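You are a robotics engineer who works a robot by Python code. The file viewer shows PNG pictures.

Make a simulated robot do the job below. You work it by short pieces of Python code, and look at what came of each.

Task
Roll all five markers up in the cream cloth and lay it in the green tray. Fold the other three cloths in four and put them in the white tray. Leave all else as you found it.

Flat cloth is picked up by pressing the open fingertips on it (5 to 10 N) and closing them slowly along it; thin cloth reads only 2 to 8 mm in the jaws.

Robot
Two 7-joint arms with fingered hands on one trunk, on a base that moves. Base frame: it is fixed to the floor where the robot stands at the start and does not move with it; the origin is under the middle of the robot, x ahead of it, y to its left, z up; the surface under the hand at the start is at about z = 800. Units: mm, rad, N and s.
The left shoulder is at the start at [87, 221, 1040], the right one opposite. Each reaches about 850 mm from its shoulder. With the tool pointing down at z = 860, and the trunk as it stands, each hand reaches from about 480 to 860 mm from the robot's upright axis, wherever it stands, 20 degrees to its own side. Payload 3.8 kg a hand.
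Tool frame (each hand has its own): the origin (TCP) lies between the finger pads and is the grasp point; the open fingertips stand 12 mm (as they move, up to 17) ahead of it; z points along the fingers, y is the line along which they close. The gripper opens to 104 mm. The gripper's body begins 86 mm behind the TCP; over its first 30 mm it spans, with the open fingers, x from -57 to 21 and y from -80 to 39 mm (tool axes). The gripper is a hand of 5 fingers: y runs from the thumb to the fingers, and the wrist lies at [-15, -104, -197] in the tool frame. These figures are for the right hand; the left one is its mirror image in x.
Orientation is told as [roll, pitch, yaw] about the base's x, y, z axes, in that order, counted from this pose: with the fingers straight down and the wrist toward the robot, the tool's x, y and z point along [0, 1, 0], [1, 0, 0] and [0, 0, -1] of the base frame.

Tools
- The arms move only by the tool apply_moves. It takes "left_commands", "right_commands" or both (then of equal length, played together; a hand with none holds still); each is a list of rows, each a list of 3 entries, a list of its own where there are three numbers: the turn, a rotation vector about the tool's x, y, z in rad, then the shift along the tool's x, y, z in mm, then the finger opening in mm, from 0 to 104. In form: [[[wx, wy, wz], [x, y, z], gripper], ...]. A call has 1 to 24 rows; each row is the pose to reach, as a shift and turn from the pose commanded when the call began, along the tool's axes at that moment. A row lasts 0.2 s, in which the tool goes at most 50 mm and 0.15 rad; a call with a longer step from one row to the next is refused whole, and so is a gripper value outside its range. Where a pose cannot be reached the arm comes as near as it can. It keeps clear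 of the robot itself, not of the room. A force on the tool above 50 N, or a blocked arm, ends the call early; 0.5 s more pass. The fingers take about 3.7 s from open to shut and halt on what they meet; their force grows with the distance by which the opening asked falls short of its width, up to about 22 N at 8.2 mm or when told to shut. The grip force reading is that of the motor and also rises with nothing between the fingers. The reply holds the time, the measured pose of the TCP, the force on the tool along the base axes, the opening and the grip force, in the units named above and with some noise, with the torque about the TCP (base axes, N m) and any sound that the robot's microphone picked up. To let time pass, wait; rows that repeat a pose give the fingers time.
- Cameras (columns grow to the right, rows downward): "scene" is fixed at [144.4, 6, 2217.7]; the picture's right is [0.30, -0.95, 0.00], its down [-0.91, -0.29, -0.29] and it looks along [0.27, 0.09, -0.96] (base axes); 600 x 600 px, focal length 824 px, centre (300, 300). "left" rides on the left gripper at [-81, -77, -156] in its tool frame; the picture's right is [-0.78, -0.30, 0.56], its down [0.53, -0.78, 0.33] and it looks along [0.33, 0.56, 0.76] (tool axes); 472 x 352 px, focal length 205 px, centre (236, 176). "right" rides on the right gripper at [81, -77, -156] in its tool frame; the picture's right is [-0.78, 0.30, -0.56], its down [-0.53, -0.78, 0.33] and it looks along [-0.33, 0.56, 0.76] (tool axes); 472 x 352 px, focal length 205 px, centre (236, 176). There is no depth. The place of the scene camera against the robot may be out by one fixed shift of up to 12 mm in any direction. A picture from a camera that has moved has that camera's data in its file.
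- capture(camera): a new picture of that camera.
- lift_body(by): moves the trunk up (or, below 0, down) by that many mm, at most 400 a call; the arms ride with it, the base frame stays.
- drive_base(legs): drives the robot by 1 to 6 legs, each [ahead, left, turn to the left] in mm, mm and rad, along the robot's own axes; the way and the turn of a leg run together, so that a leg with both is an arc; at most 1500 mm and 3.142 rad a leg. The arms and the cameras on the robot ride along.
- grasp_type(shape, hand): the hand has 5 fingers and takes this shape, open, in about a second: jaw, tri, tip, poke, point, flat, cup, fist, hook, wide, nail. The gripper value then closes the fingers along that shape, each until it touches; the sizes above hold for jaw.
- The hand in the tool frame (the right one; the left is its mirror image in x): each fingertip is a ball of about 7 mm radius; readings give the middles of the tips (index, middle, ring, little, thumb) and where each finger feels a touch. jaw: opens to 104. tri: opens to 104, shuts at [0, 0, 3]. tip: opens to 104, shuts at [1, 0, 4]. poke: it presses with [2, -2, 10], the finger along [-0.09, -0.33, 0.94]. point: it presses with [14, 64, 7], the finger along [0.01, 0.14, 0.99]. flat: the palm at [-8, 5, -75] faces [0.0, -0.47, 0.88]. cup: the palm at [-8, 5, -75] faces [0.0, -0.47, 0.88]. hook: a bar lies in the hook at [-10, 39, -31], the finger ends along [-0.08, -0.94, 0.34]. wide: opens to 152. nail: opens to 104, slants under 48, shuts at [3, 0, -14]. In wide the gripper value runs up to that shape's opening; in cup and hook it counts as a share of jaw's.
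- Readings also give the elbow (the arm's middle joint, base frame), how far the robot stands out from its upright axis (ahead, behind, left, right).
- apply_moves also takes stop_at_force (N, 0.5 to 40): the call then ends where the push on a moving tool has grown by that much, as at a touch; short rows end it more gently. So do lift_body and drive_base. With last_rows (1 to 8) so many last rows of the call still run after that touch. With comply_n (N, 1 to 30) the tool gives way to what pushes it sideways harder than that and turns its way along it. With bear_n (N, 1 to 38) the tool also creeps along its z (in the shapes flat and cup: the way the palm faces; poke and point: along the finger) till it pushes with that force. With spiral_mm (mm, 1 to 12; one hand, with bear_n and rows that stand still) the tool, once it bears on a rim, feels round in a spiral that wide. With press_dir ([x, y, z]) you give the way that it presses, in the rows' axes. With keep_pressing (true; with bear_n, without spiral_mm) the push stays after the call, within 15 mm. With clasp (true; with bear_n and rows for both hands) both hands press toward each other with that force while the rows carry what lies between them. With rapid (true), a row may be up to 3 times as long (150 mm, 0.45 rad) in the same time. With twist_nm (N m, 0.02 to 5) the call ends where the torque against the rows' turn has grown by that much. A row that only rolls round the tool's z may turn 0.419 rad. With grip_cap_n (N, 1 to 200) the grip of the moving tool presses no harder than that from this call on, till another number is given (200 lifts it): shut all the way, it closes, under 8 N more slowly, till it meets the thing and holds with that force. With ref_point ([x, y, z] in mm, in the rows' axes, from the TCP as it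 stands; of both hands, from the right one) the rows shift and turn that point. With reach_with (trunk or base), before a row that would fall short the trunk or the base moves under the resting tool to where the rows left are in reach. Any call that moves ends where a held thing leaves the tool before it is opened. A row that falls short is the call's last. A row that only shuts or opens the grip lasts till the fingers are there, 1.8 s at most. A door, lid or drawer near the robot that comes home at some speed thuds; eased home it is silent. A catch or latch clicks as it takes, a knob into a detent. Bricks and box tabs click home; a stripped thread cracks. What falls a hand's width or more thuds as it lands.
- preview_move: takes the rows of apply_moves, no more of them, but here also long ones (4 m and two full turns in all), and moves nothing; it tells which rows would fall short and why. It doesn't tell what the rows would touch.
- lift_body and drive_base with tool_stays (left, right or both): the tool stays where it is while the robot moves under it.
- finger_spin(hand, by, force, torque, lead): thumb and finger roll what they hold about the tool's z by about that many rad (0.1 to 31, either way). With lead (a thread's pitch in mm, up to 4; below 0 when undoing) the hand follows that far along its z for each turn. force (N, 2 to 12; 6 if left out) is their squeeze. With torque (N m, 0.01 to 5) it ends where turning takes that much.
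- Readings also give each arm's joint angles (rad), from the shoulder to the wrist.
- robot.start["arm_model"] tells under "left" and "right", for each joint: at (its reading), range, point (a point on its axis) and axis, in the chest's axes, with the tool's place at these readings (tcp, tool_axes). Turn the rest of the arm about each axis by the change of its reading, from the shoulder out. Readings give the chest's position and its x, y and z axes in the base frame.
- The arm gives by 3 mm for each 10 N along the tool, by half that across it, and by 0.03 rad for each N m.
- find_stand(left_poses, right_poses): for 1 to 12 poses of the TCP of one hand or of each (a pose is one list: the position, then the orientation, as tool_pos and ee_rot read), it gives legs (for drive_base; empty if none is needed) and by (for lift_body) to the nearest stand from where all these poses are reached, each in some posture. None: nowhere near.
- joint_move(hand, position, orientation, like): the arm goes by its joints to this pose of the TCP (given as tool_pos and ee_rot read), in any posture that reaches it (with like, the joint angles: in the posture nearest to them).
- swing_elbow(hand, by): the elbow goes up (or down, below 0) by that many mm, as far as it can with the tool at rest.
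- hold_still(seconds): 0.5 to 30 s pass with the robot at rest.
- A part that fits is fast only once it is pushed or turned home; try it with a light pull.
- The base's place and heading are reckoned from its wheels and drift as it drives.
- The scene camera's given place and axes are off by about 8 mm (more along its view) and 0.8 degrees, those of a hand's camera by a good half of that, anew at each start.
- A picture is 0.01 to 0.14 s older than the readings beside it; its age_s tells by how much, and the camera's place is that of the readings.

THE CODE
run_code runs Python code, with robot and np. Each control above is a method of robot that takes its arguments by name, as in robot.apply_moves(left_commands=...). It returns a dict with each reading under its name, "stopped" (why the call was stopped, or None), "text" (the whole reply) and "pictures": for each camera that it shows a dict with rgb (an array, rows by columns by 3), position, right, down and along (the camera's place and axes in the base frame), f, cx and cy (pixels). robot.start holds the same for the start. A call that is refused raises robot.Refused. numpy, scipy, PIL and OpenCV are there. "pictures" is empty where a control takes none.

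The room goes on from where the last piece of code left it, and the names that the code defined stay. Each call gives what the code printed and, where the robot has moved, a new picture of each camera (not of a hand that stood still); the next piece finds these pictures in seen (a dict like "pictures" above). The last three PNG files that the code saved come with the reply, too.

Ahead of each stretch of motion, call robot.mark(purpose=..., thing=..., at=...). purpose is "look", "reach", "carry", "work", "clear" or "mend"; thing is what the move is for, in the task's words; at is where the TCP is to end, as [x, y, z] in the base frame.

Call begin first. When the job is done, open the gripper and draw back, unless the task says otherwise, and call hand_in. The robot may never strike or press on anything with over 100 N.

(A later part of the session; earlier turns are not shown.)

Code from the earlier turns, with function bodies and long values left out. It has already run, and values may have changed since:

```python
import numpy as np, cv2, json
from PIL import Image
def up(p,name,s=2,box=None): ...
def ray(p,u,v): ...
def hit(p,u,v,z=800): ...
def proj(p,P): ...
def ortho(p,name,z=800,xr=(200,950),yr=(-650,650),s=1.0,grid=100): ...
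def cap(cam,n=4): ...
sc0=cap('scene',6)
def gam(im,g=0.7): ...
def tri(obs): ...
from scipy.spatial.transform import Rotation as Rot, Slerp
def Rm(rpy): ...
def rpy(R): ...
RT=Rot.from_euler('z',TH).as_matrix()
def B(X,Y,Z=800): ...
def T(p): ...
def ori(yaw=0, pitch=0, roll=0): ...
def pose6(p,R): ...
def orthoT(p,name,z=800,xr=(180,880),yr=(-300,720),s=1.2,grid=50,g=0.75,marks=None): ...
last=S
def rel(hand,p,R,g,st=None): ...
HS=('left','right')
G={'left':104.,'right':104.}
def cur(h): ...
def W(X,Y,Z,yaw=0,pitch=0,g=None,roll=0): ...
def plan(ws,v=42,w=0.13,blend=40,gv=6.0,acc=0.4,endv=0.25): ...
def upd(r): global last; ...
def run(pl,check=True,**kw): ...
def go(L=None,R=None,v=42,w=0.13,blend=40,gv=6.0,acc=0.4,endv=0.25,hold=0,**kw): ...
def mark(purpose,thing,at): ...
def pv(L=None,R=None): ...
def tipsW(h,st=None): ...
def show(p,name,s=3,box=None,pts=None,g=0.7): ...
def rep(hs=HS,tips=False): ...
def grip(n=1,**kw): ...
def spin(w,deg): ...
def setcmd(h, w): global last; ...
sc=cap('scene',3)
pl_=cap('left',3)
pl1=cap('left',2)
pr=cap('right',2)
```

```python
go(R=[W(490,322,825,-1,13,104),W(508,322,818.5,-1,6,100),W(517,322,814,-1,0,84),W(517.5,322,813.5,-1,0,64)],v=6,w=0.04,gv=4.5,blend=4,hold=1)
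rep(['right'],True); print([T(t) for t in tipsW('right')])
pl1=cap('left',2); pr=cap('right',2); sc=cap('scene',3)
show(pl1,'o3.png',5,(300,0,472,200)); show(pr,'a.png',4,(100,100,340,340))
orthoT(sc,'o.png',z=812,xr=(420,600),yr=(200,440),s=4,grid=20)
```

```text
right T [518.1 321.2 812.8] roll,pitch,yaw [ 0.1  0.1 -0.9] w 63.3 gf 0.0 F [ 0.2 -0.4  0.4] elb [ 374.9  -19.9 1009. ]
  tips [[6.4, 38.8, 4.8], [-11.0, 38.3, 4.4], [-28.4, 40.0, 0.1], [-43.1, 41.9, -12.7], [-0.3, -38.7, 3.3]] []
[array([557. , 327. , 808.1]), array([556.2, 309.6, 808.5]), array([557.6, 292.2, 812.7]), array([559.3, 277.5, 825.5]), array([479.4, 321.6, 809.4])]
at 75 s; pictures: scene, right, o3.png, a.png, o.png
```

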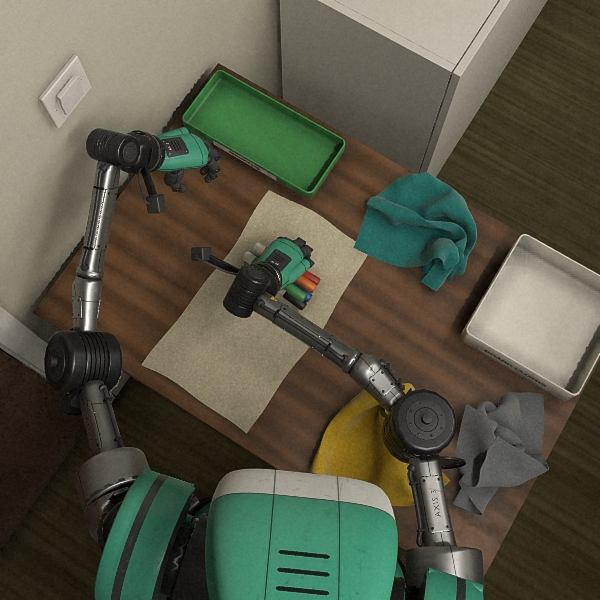

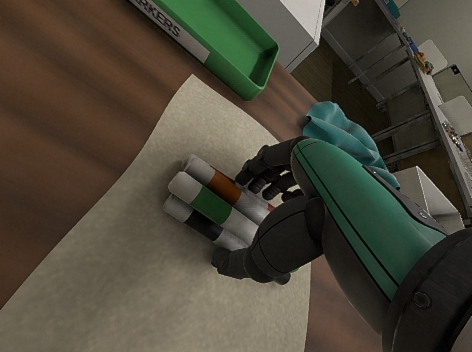

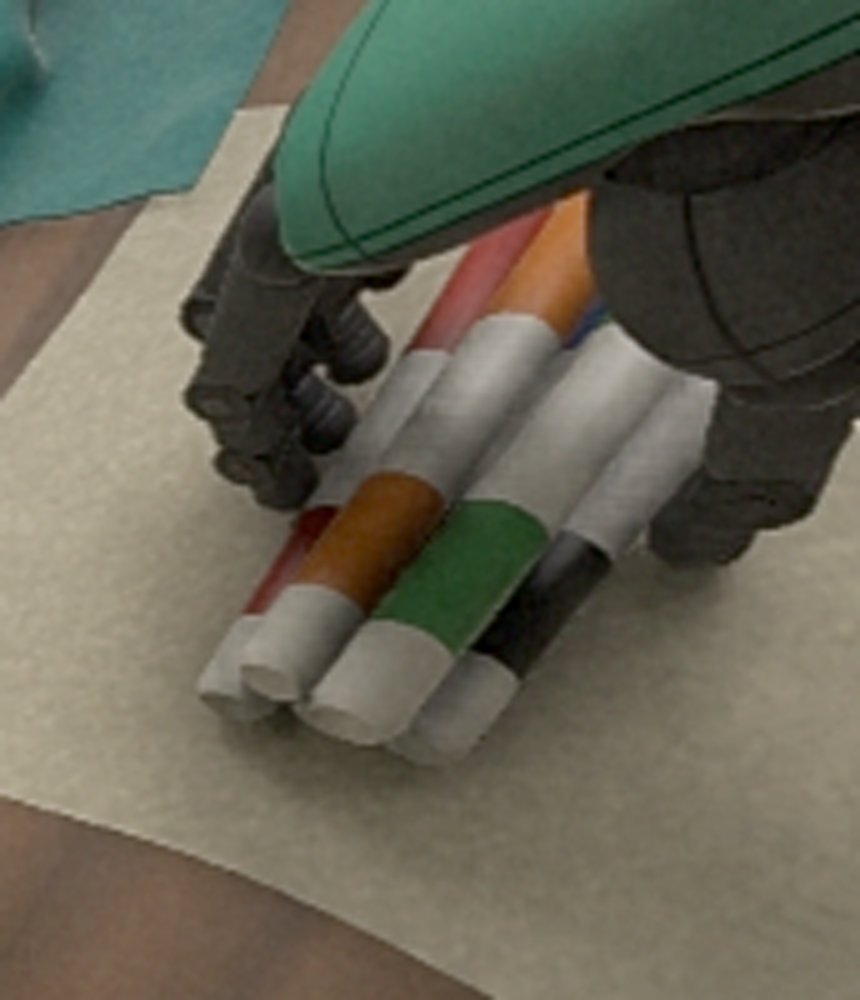

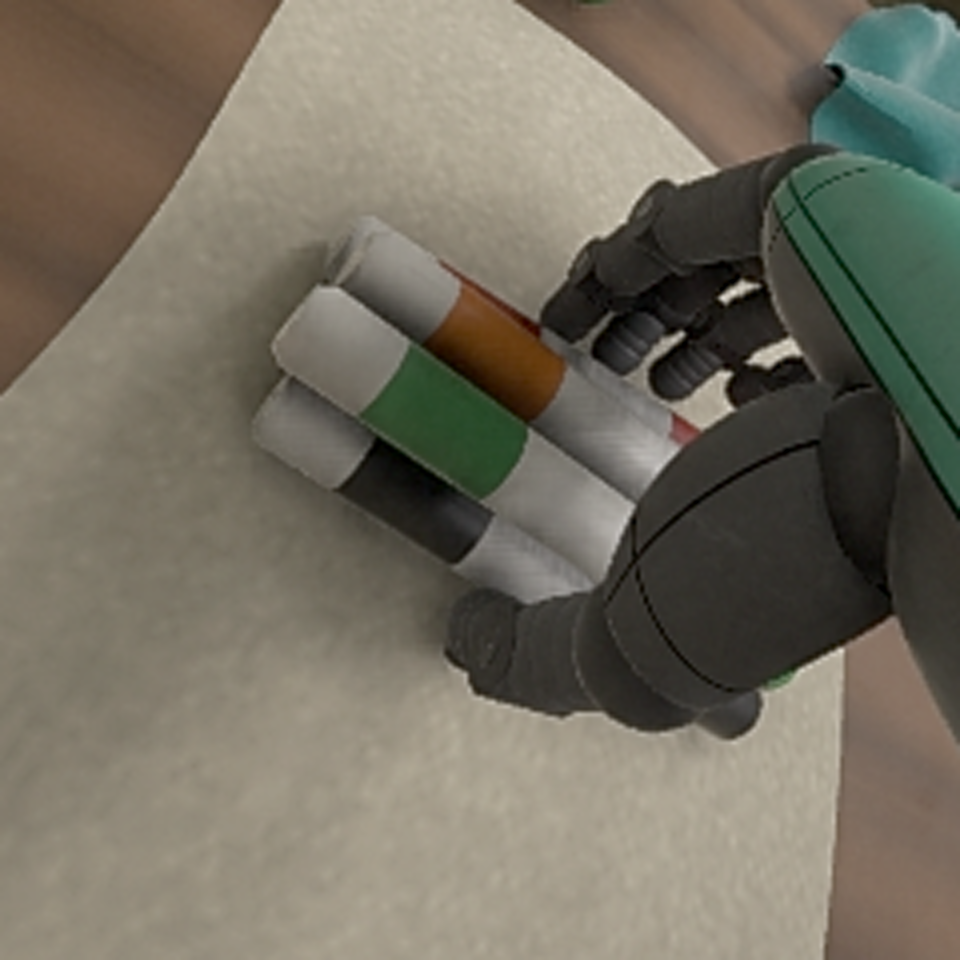

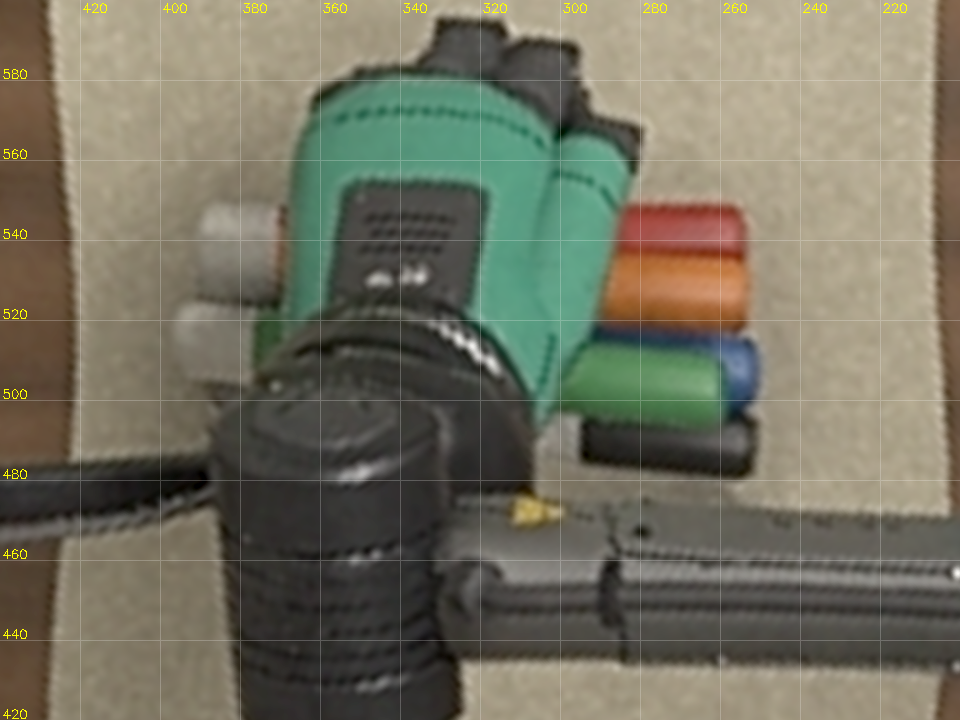

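```python
go(R=[W(517,322,813,2,0,57)],gv=3,w=0.03,hold=1)
rep(['right'],True)
mark('clear','markers',B(500,250,890))
go(R=[W(517,322,815,2,0,68),W(517,322,875,2,0,70),W(480,230,895,25,0,50)],blend=20)
upd(robot.grasp_type(shape='tip',hand='left'))
rep(HS,True)
pl1=cap('left',2); sc=cap('scene',3)
show(pl1,'o3.png',3,None,tipsW('left'))
orthoT(sc,'o.png',z=812,xr=(420,600),yr=(200,440),s=4,grid=20)
```

```text
right T [516.8 322.5 812.7] roll,pitch,yaw [ 0.  -0.   1.6] w 57.6 gf 0.1 F [ 0.2 -0.3  0.4] elb [ 376.8  -23.3 1009.1]
  tips [[6.6, 36.4, 4.2], [-10.3, 36.1, 4.0], [-27.0, 35.8, -0.7], [-42.7, 37.9, -12.4], [0.2, -36.2, 3.2]] []
left T [560.5 519.4 900.2] roll,pitch,yaw [ -0.1  -0.2 -30. ] w 98.4 gf 0.0 F [0.1 0.1 0.1] elb [196.3 467.1 975.1]
  tips [[0.1, 58.0, 2.5], [8.8, -4.4, -42.8], [25.0, -7.8, -50.3], [35.6, -8.9, -57.2], [0.5, -59.0, 2.0]] []
right T [480.4 229.6 896.1] roll,pitch,yaw [ 0.  -0.1 25.3] w 49.8 gf 0.1 F [ 0.3 -0.7  0.1] elb [ 429.5 -154.6 1065.1]
  tips [[6.7, 31.9, 4.1], [-10.5, 32.2, 4.3], [-27.7, 33.0, 0.1], [-41.7, 34.9, -11.5], [0.2, -33.6, 2.6]] []
at 80 s; pictures: scene, right, left, o3.png, o.png
```

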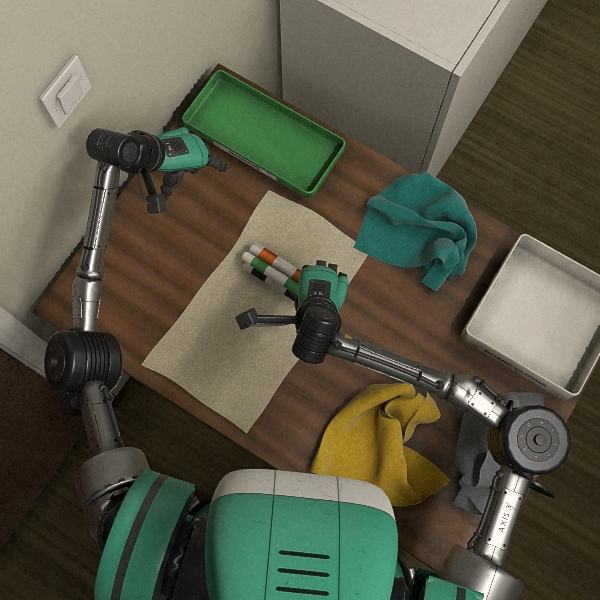

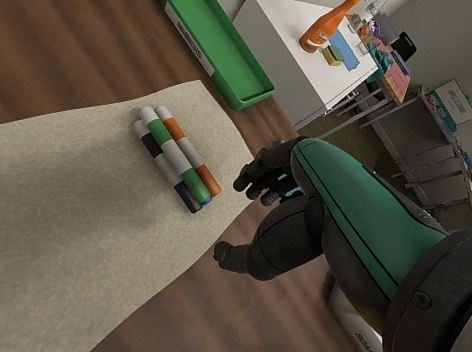

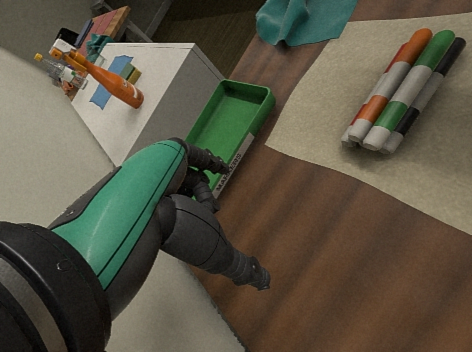

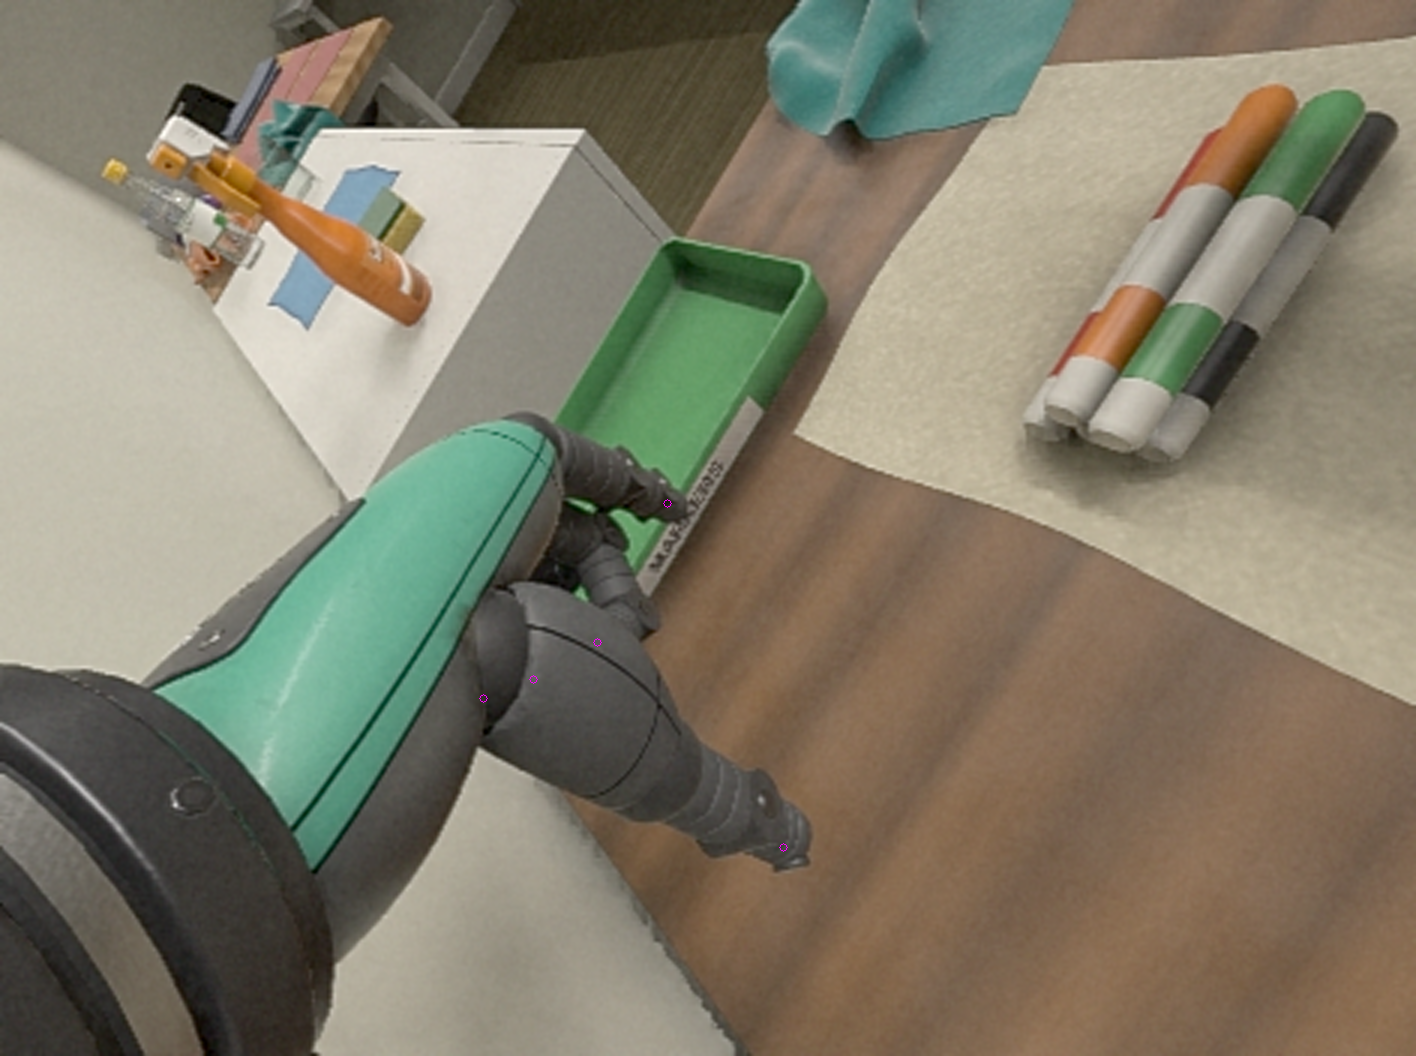

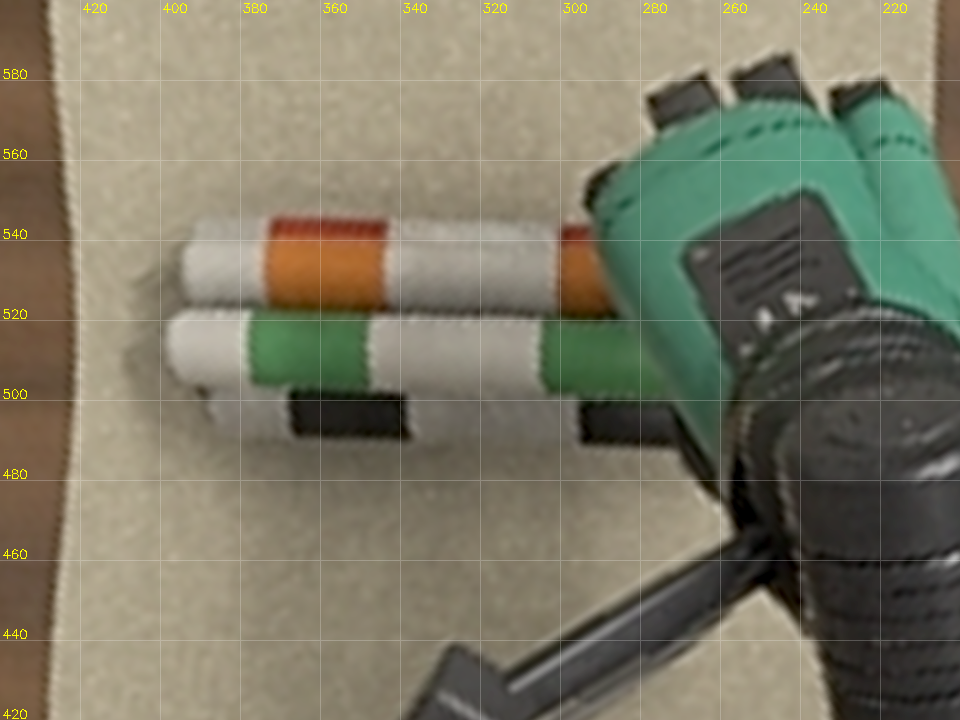

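```python
G['left']=104
upd(robot.grasp_type(shape='tip',hand='right')); G['right']=104
def flip(w,deg): # extra turn about the table's left-right axis; >0: fingers point ahead
    return (w[0],RT@Rot.from_euler('y',-deg,degrees=True).as_matrix()@RT.T@w[1],w[2])
pv(L=[W(632,411,816,-50),flip(W(560,411,885,-50),25),flip(W(498,411,845,-50),45)],R=[W(631,246,810,50),flip(W(560,246,880,50),25),flip(W(498,246,840,50),45)])
pv(L=[W(632,411,816,-40),flip(W(560,411,885,-40),25),flip(W(498,411,845,-40),45)],R=[W(631,246,810,40),flip(W(560,246,880,40),25),flip(W(498,246,840,40),45)])
```

```text
every row is in reach
every row is in reach
at 81 s; pictures: scene, right
```

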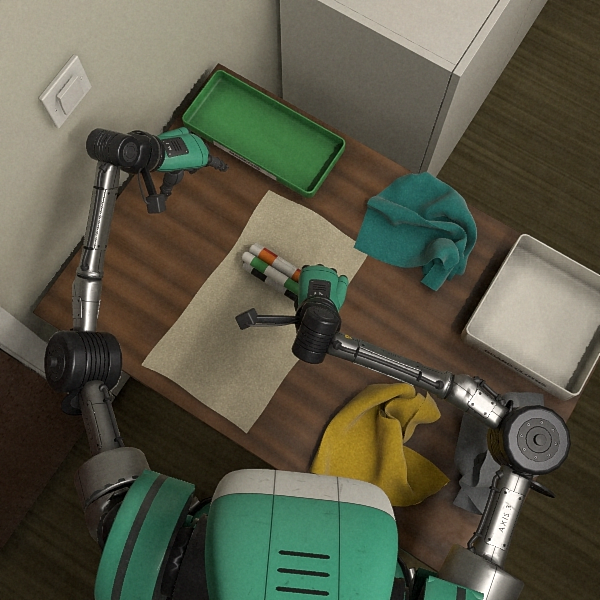

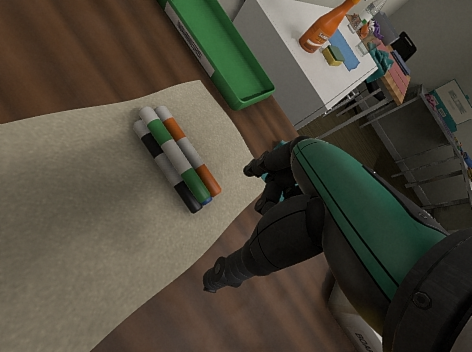

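```python
mark('reach','cream cloth',B(632,411,816))
go(L=[W(625,415,875,-50,0,40),W(631,411,845,-50,0,28)],R=[W(625,244,880,50,0,40),W(630,246,840,50,0,28)],gv=6.5)
go(L=[W(631,411,821,-50,0,28)],R=[W(630,246,815,50,0,28)],v=6,stop_at_force=3)
rep(HS,True)
pl1=cap('left',2); pr=cap('right',2); sc=cap('scene',2)
Image.fromarray(np.hstack([show(pl1,None,4,(150,100,350,300),tipsW('left')[[0,4]]),show(pr,None,4,(122,100,322,300),tipsW('right')[[0,4]])])).save('a.png')
```

```text
left T [631.4 410.6 821.4] roll,pitch,yaw [  0.   -0.2 -49.7] w 27.3 gf 0.1 F [-0.1  0.1  0.1] elb [265.  396.9 974. ]
  tips [[0.2, 21.5, 4.1], [8.9, -4.2, -47.2], [25.0, -6.7, -55.9], [36.1, -7.6, -62.1], [-0.6, -22.0, 3.4]] []
right T [629.1 246.5 815.5] roll,pitch,yaw [-0.1 -0.1 50.1] w 28.8 gf 0.1 F [-0.3 -0.6  0.3] elb [ 427.2 -138.5 1012. ]
  tips [[0.8, 20.6, 4.1], [-8.9, -4.4, -46.4], [-24.5, -6.9, -54.7], [-35.8, -7.8, -61.7], [-0.1, -21.8, 3.0]] []
at 86 s; pictures: scene, right, left, a.png
```

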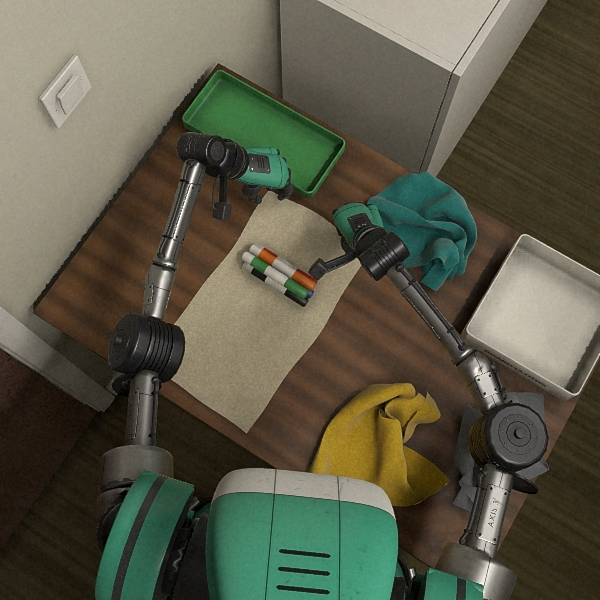

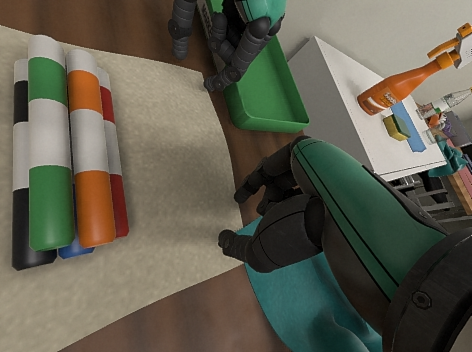

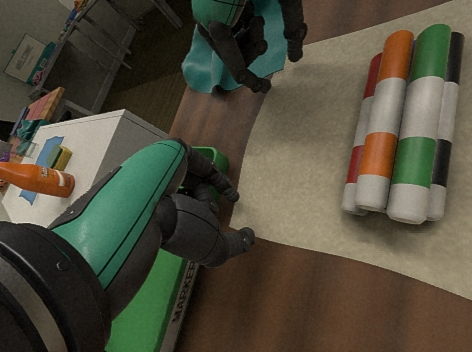

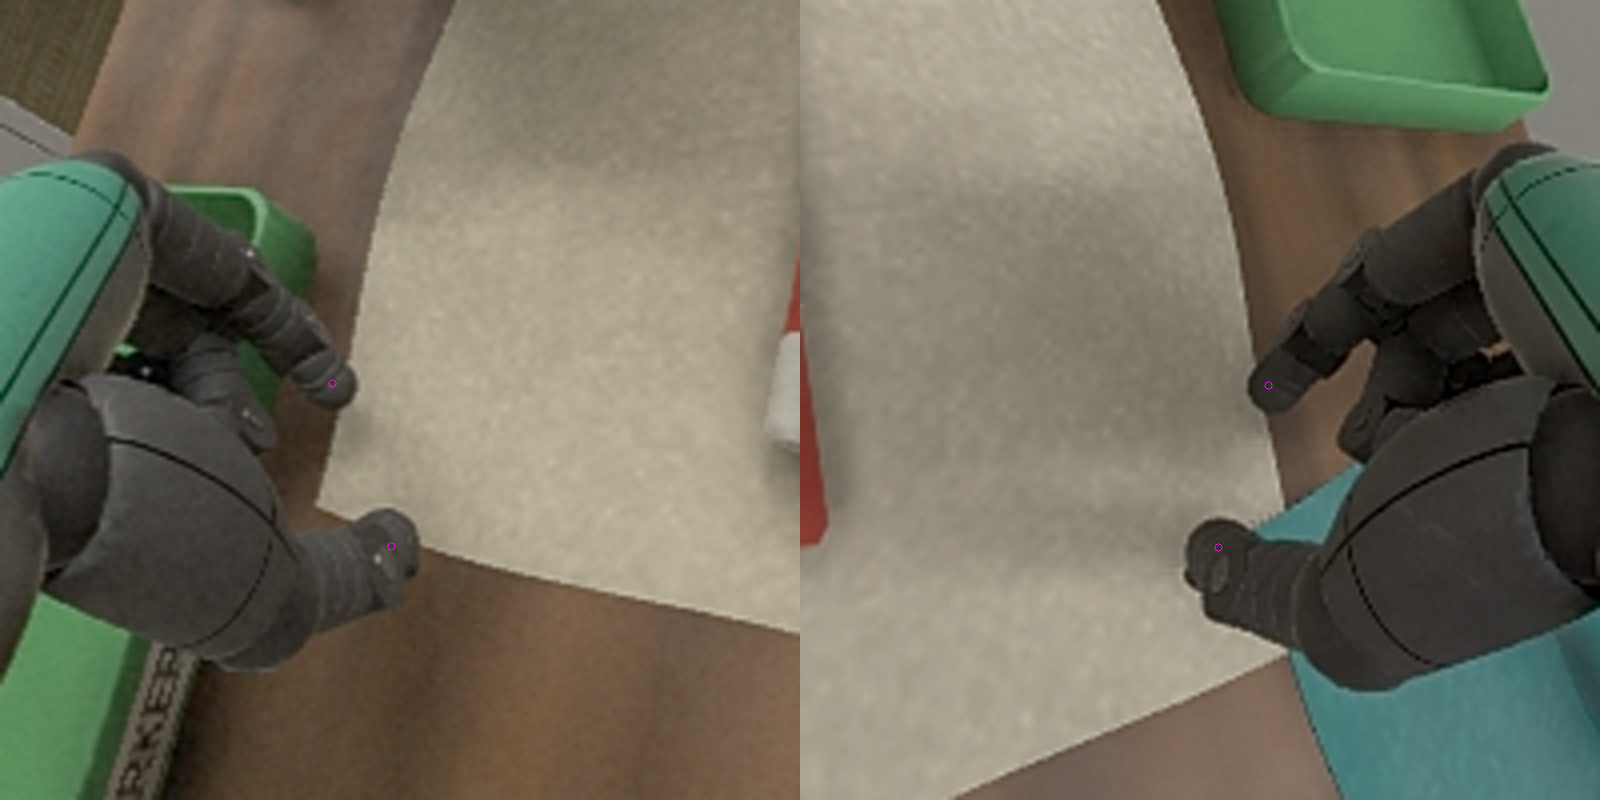

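```python
def pinch(hs,n=6,pre=3,steps=9,post=2,cap_n=200):
    cmd={}
    for h in hs:
        g0=G[h]; gs=[g0]*pre+list(np.linspace(g0,0,steps+1)[1:])+[0]*post
        cmd[h+'_commands']=[[[0,0,0],[0,0,0],float(g)] for g in gs]; G[h]=0
    return upd(robot.apply_moves(**cmd,bear_n=n,grip_cap_n=cap_n))
def hands(name='a.png',hs=HS,s=4):
    ims=[]; out={}
    for h in hs:
        p=cap(h,2); out[h]=p
        ims.append(show(p,None,s,(150,100,350,300) if h=='left' else (122,100,322,300),tipsW(h)[[0,4]]))
    Image.fromarray(np.hstack(ims)).save(name); return out
t0=last['clock']
pinch(HS)
print(last['clock']-t0); rep(HS,True); hands();
```

```text
2.0
left T [631.3 410.7 811. ] roll,pitch,yaw [  0.1   0.1 -49.7] w 13.2 gf 5.8 F [-0.3 -0.8  2.3] elb [264.3 395.6 970.2]
  tips [[-1.7, 8.1, 2.3], [8.4, -3.1, -55.4], [24.4, -6.8, -63.1], [36.3, -7.0, -68.1], [-1.0, -8.1, 0.3]] []
right T [629.3 247.3 808.2] roll,pitch,yaw [-0.1  0.1 50.2] w 21.0 gf 0.3 F [1.1 1.6 6.2] elb [ 425.8 -136.7 1007.1]
  tips [[0.9, 19.2, 4.8], [-8.9, -4.4, -46.4], [-24.5, -6.9, -54.7], [-35.8, -7.8, -61.7], [1.0, -17.9, 2.9]] ['right_touch: [-, -, -, -, [3.6, -21.3, 11.6]]']
STOPPED stopped in row 5 (right hand): the held thing left the tool; the commanded pose is now the measured one
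at 88 s; pictures: scene, right, left, a.png
```

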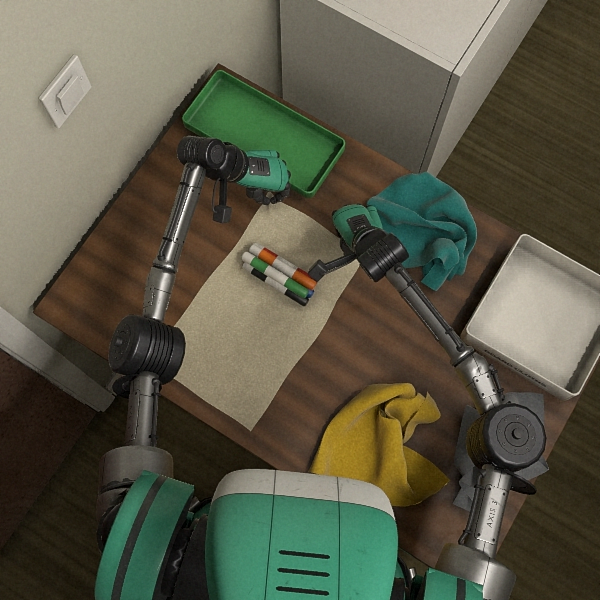

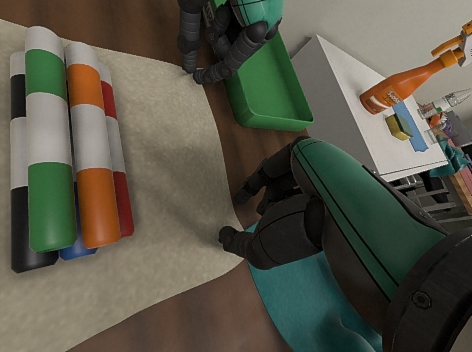

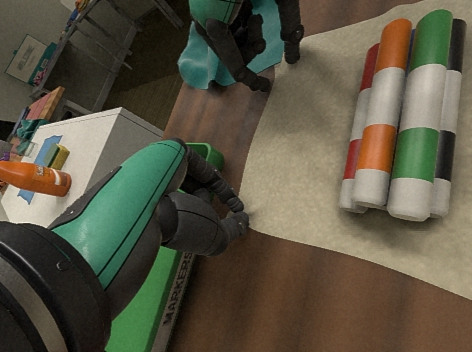

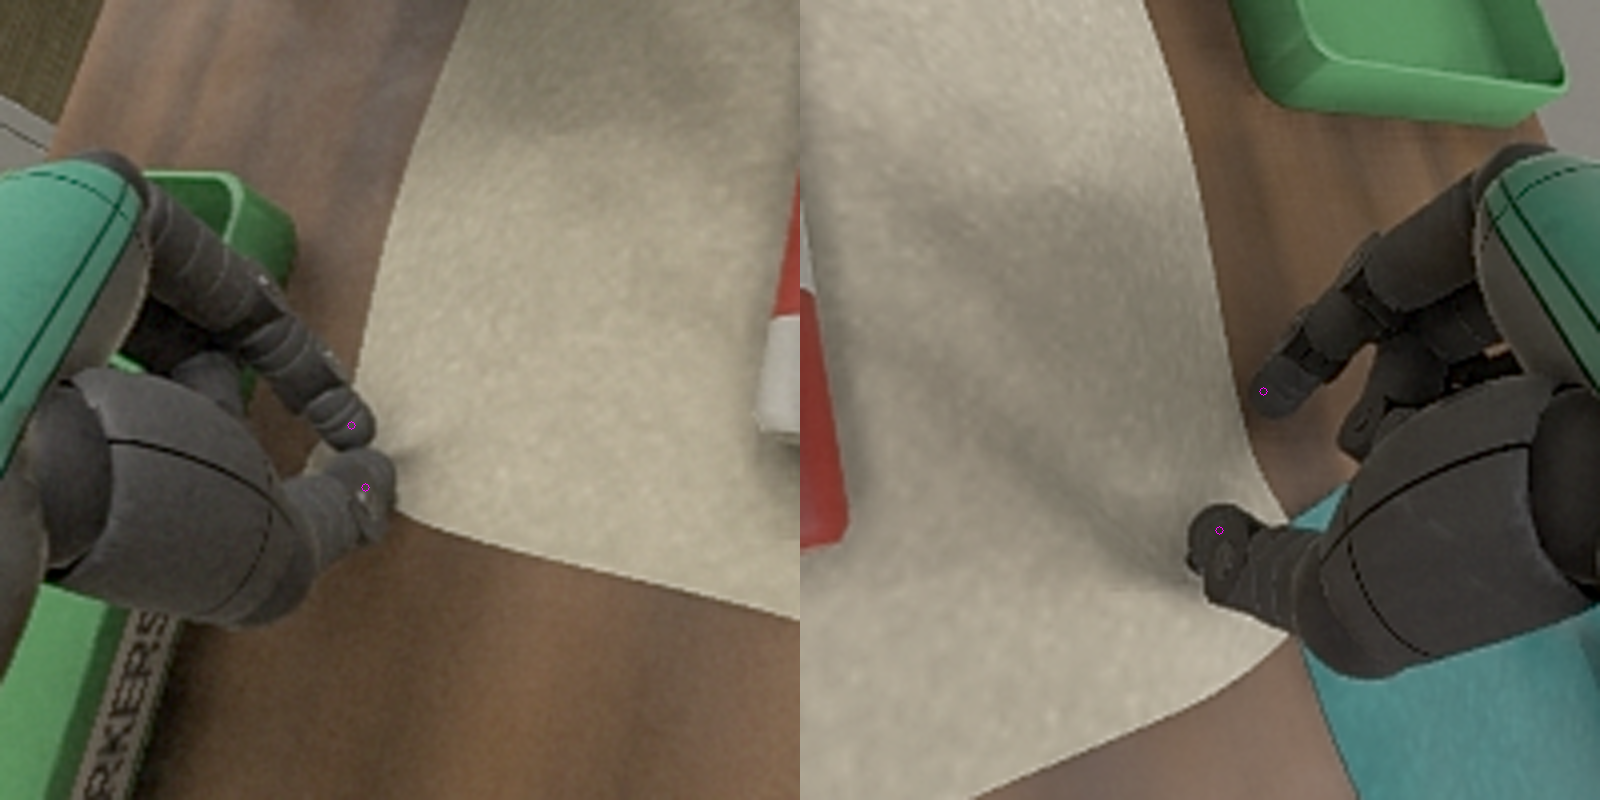

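```python
sc=cap('scene',3); pl1=cap('left',2); pr=cap('right',2)
a=orthoT(sc,None,z=801,xr=(220,700),yr=(160,480),s=2.2,grid=20); b=orthoT(sc0,None,z=801,xr=(220,700),yr=(160,480),s=2.2,grid=20)
Image.fromarray(np.hstack([a,b])).save('o.png')
show(pl1,'a.png',8,(190,20,330,120)); show(pr,'b.png',8,(140,20,280,120))
print(last['text'])
```

```text
clock: 88.0
left_tool_pos: [714.0, 239.6, 811.0]
left_ee_rot: [0.002, -0.002, -1.12]
left_contact_force: [-0.5, -0.7, 2.3]
left_mean force: [0.02, -0.09, 1.22]
left_ft_torque: [-0.05, -0.03, 0.02]
left_gripper_width: 13.2
left_grip_force: 5.8
left_shape: tip
left_fingertips: [[-1.7, 8.1, 2.3], [8.4, -3.1, -55.4], [24.4, -6.8, -63.1], [36.3, -7.0, -68.1], [-1.0, -8.1, 0.3]]
left_joint angles: [1.497, 0.389, -0.55, 0.642, 1.239, -1.468, -1.11]
left_elbow: [354.9, 316.8, 970.2]
right_tool_pos: [671.2, 81.9, 808.2]
right_ee_rot: [-0.002, -0.002, 0.623]
right_contact_force: [1.5, 1.3, 6.2]
right_mean force: [-0.2, -0.56, 1.46]
right_ft_torque: [0.03, 0.09, 0.01]
right_gripper_width: 21.0
right_grip_force: 0.3
right_shape: tip
right_fingertips: [[0.9, 19.2, 4.8], [-8.9, -4.4, -46.4], [-24.5, -6.9, -54.7], [-35.8, -7.8, -61.7], [1.0, -17.9, 2.9]]
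right_touch: [-, -, -, -, [3.6, -21.3, 11.6]]
right_joint angles: [1.723, 0.162, -1.484, 1.11, 1.199, -0.967, 0.391]
right_elbow: [378.0, -239.0, 1007.1]
left joints allow a turn about the tool's z of: [0.0, -2.618]
right joints allow a turn about the tool's z of: [1.396, -0.698]
trunk travel left (down, up): [-132.0, 325.0]
robot x, y, heading: [-3.0, 0.6, 0.0]
stands out: [780.0, 330.0, 390.0, 310.0]
chest position: [48.3, -0.1, 1050.9]
chest axes: [[0.9626, 0.0001, -0.2709], [-0.0001, 1.0, 0.0], [0.2709, 0.0, 0.9626]]
stopped in row 5 (right hand): the held thing left the tool; the commanded pose is now the measured one
at 88 s; pictures: o.png, a.png, b.png
```

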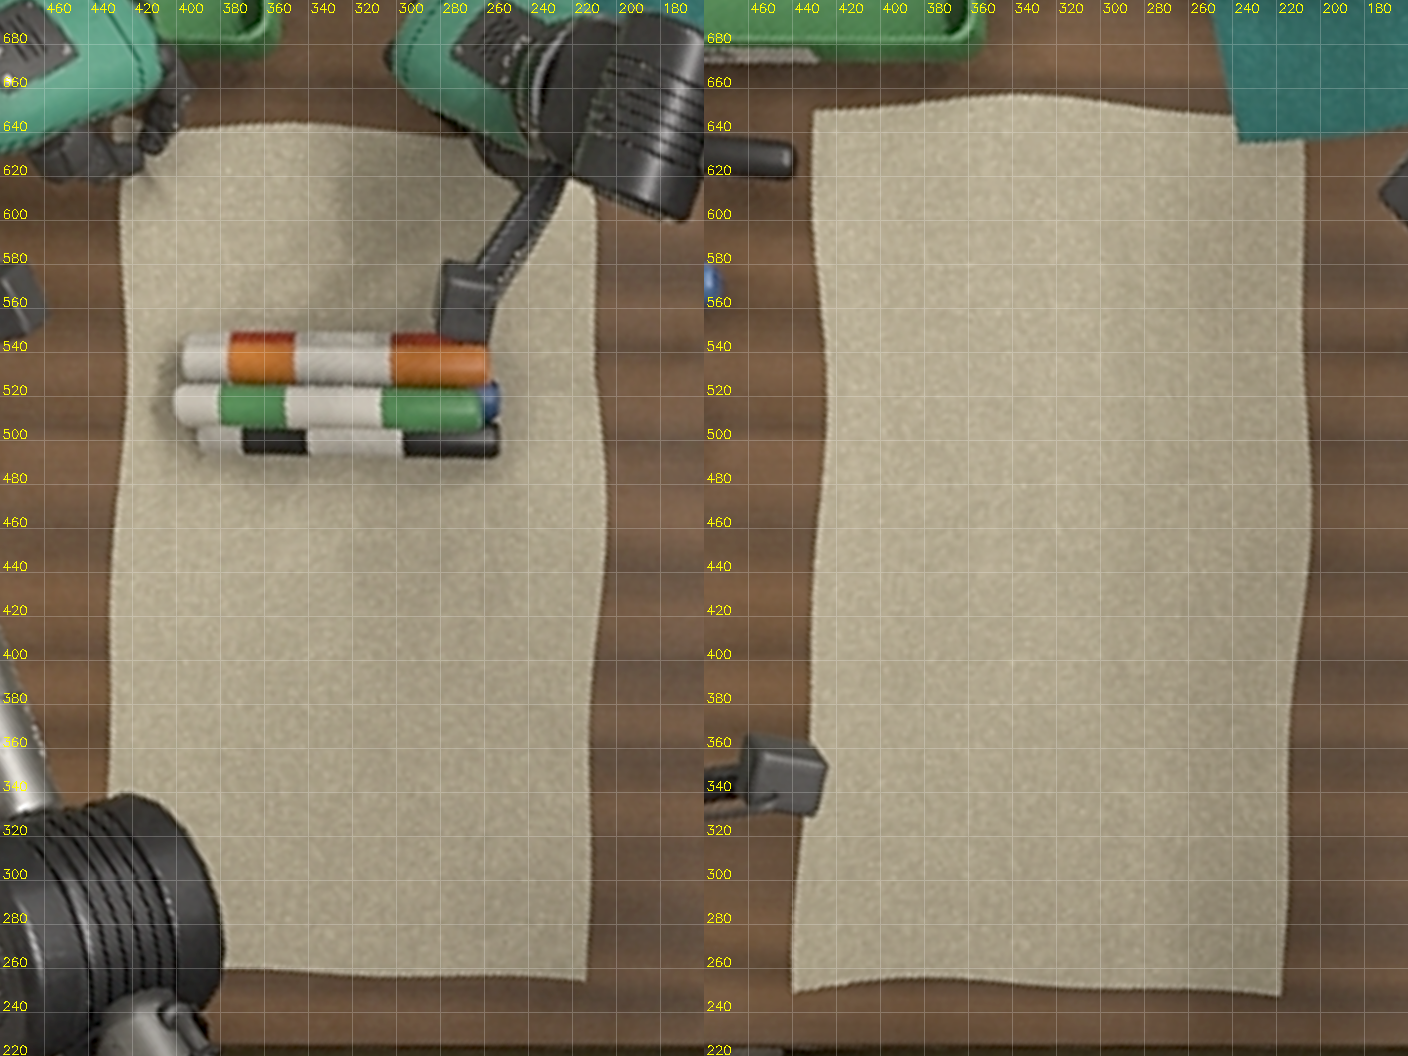

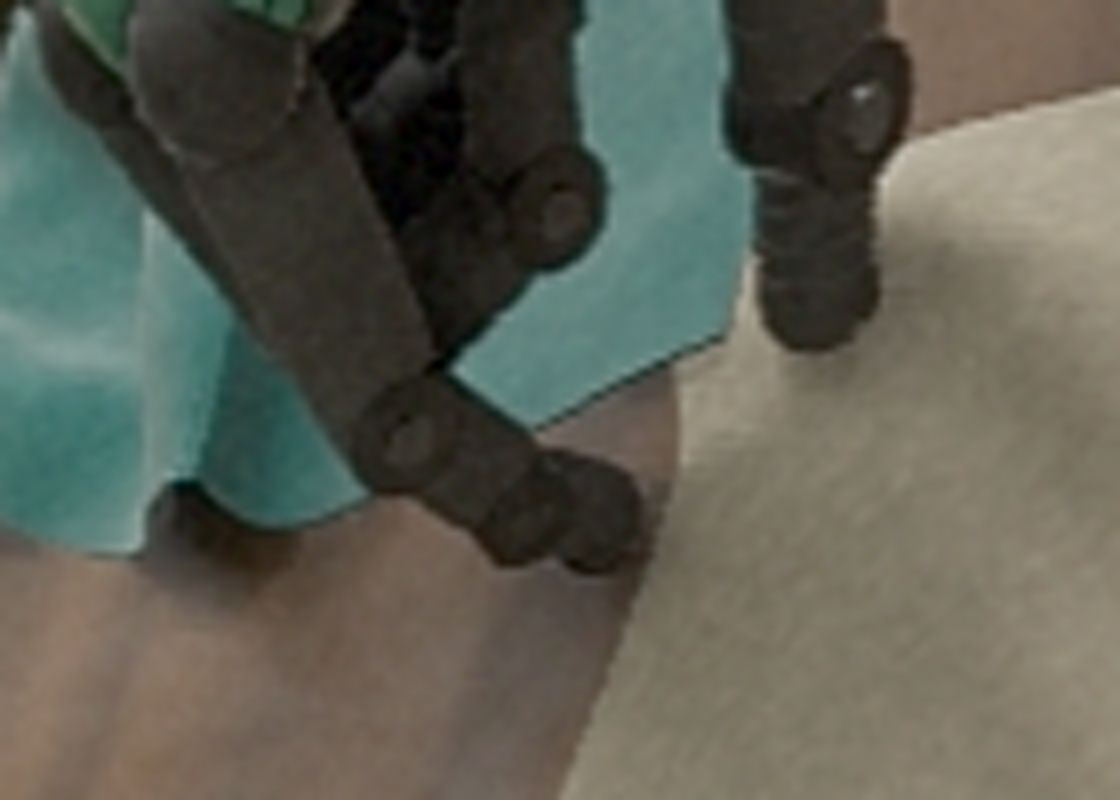

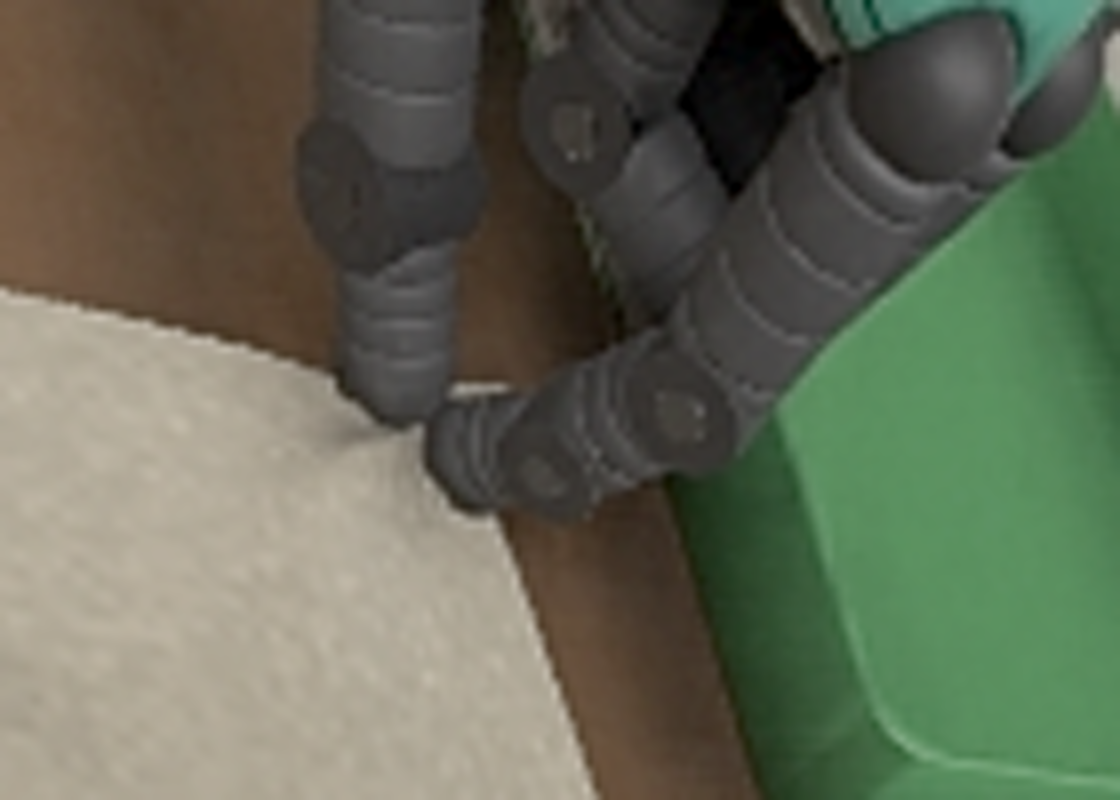

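```python
G['left']=0; G['right']=21
t0=last['clock']
pinch(HS,n=6,pre=1,steps=7,post=2)
print(last['clock']-t0); rep(HS,True); o=hands()
Image.fromarray(np.vstack([show(o['left'],None,7,(190,20,330,120)),show(o['right'],None,7,(140,20,280,120))])).save('b.png')
```

```text
3.700000000000003
left T [631.4 410.3 810.8] roll,pitch,yaw [  0.2   0.2 -49.7] w 4.2 gf 21.5 F [ 0.1 -2.   4.9] elb [265.4 396.2 970. ]
  tips [[-1.8, 3.3, 1.2], [9.3, -1.9, -58.1], [26.6, -3.7, -65.4], [37.0, -4.6, -70.6], [1.0, -3.8, 0.6]] []
right T [628.5 246.4 806.8] roll,pitch,yaw [-0.1  0.2 50.2] w 6.9 gf 22.3 F [-1.4  0.6  6.2] elb [ 426.1 -137.7 1006.1]
  tips [[2.3, 7.4, 2.9], [-8.3, -3.2, -58.4], [-25.9, -4.4, -64.9], [-36.5, -6.8, -70.7], [1.1, -5.8, 0.3]] ['right_touch: [[3.8, 8.5, 11.5], -, -, -, -]']
at 92 s; pictures: scene, right, left, a.png, b.png
```

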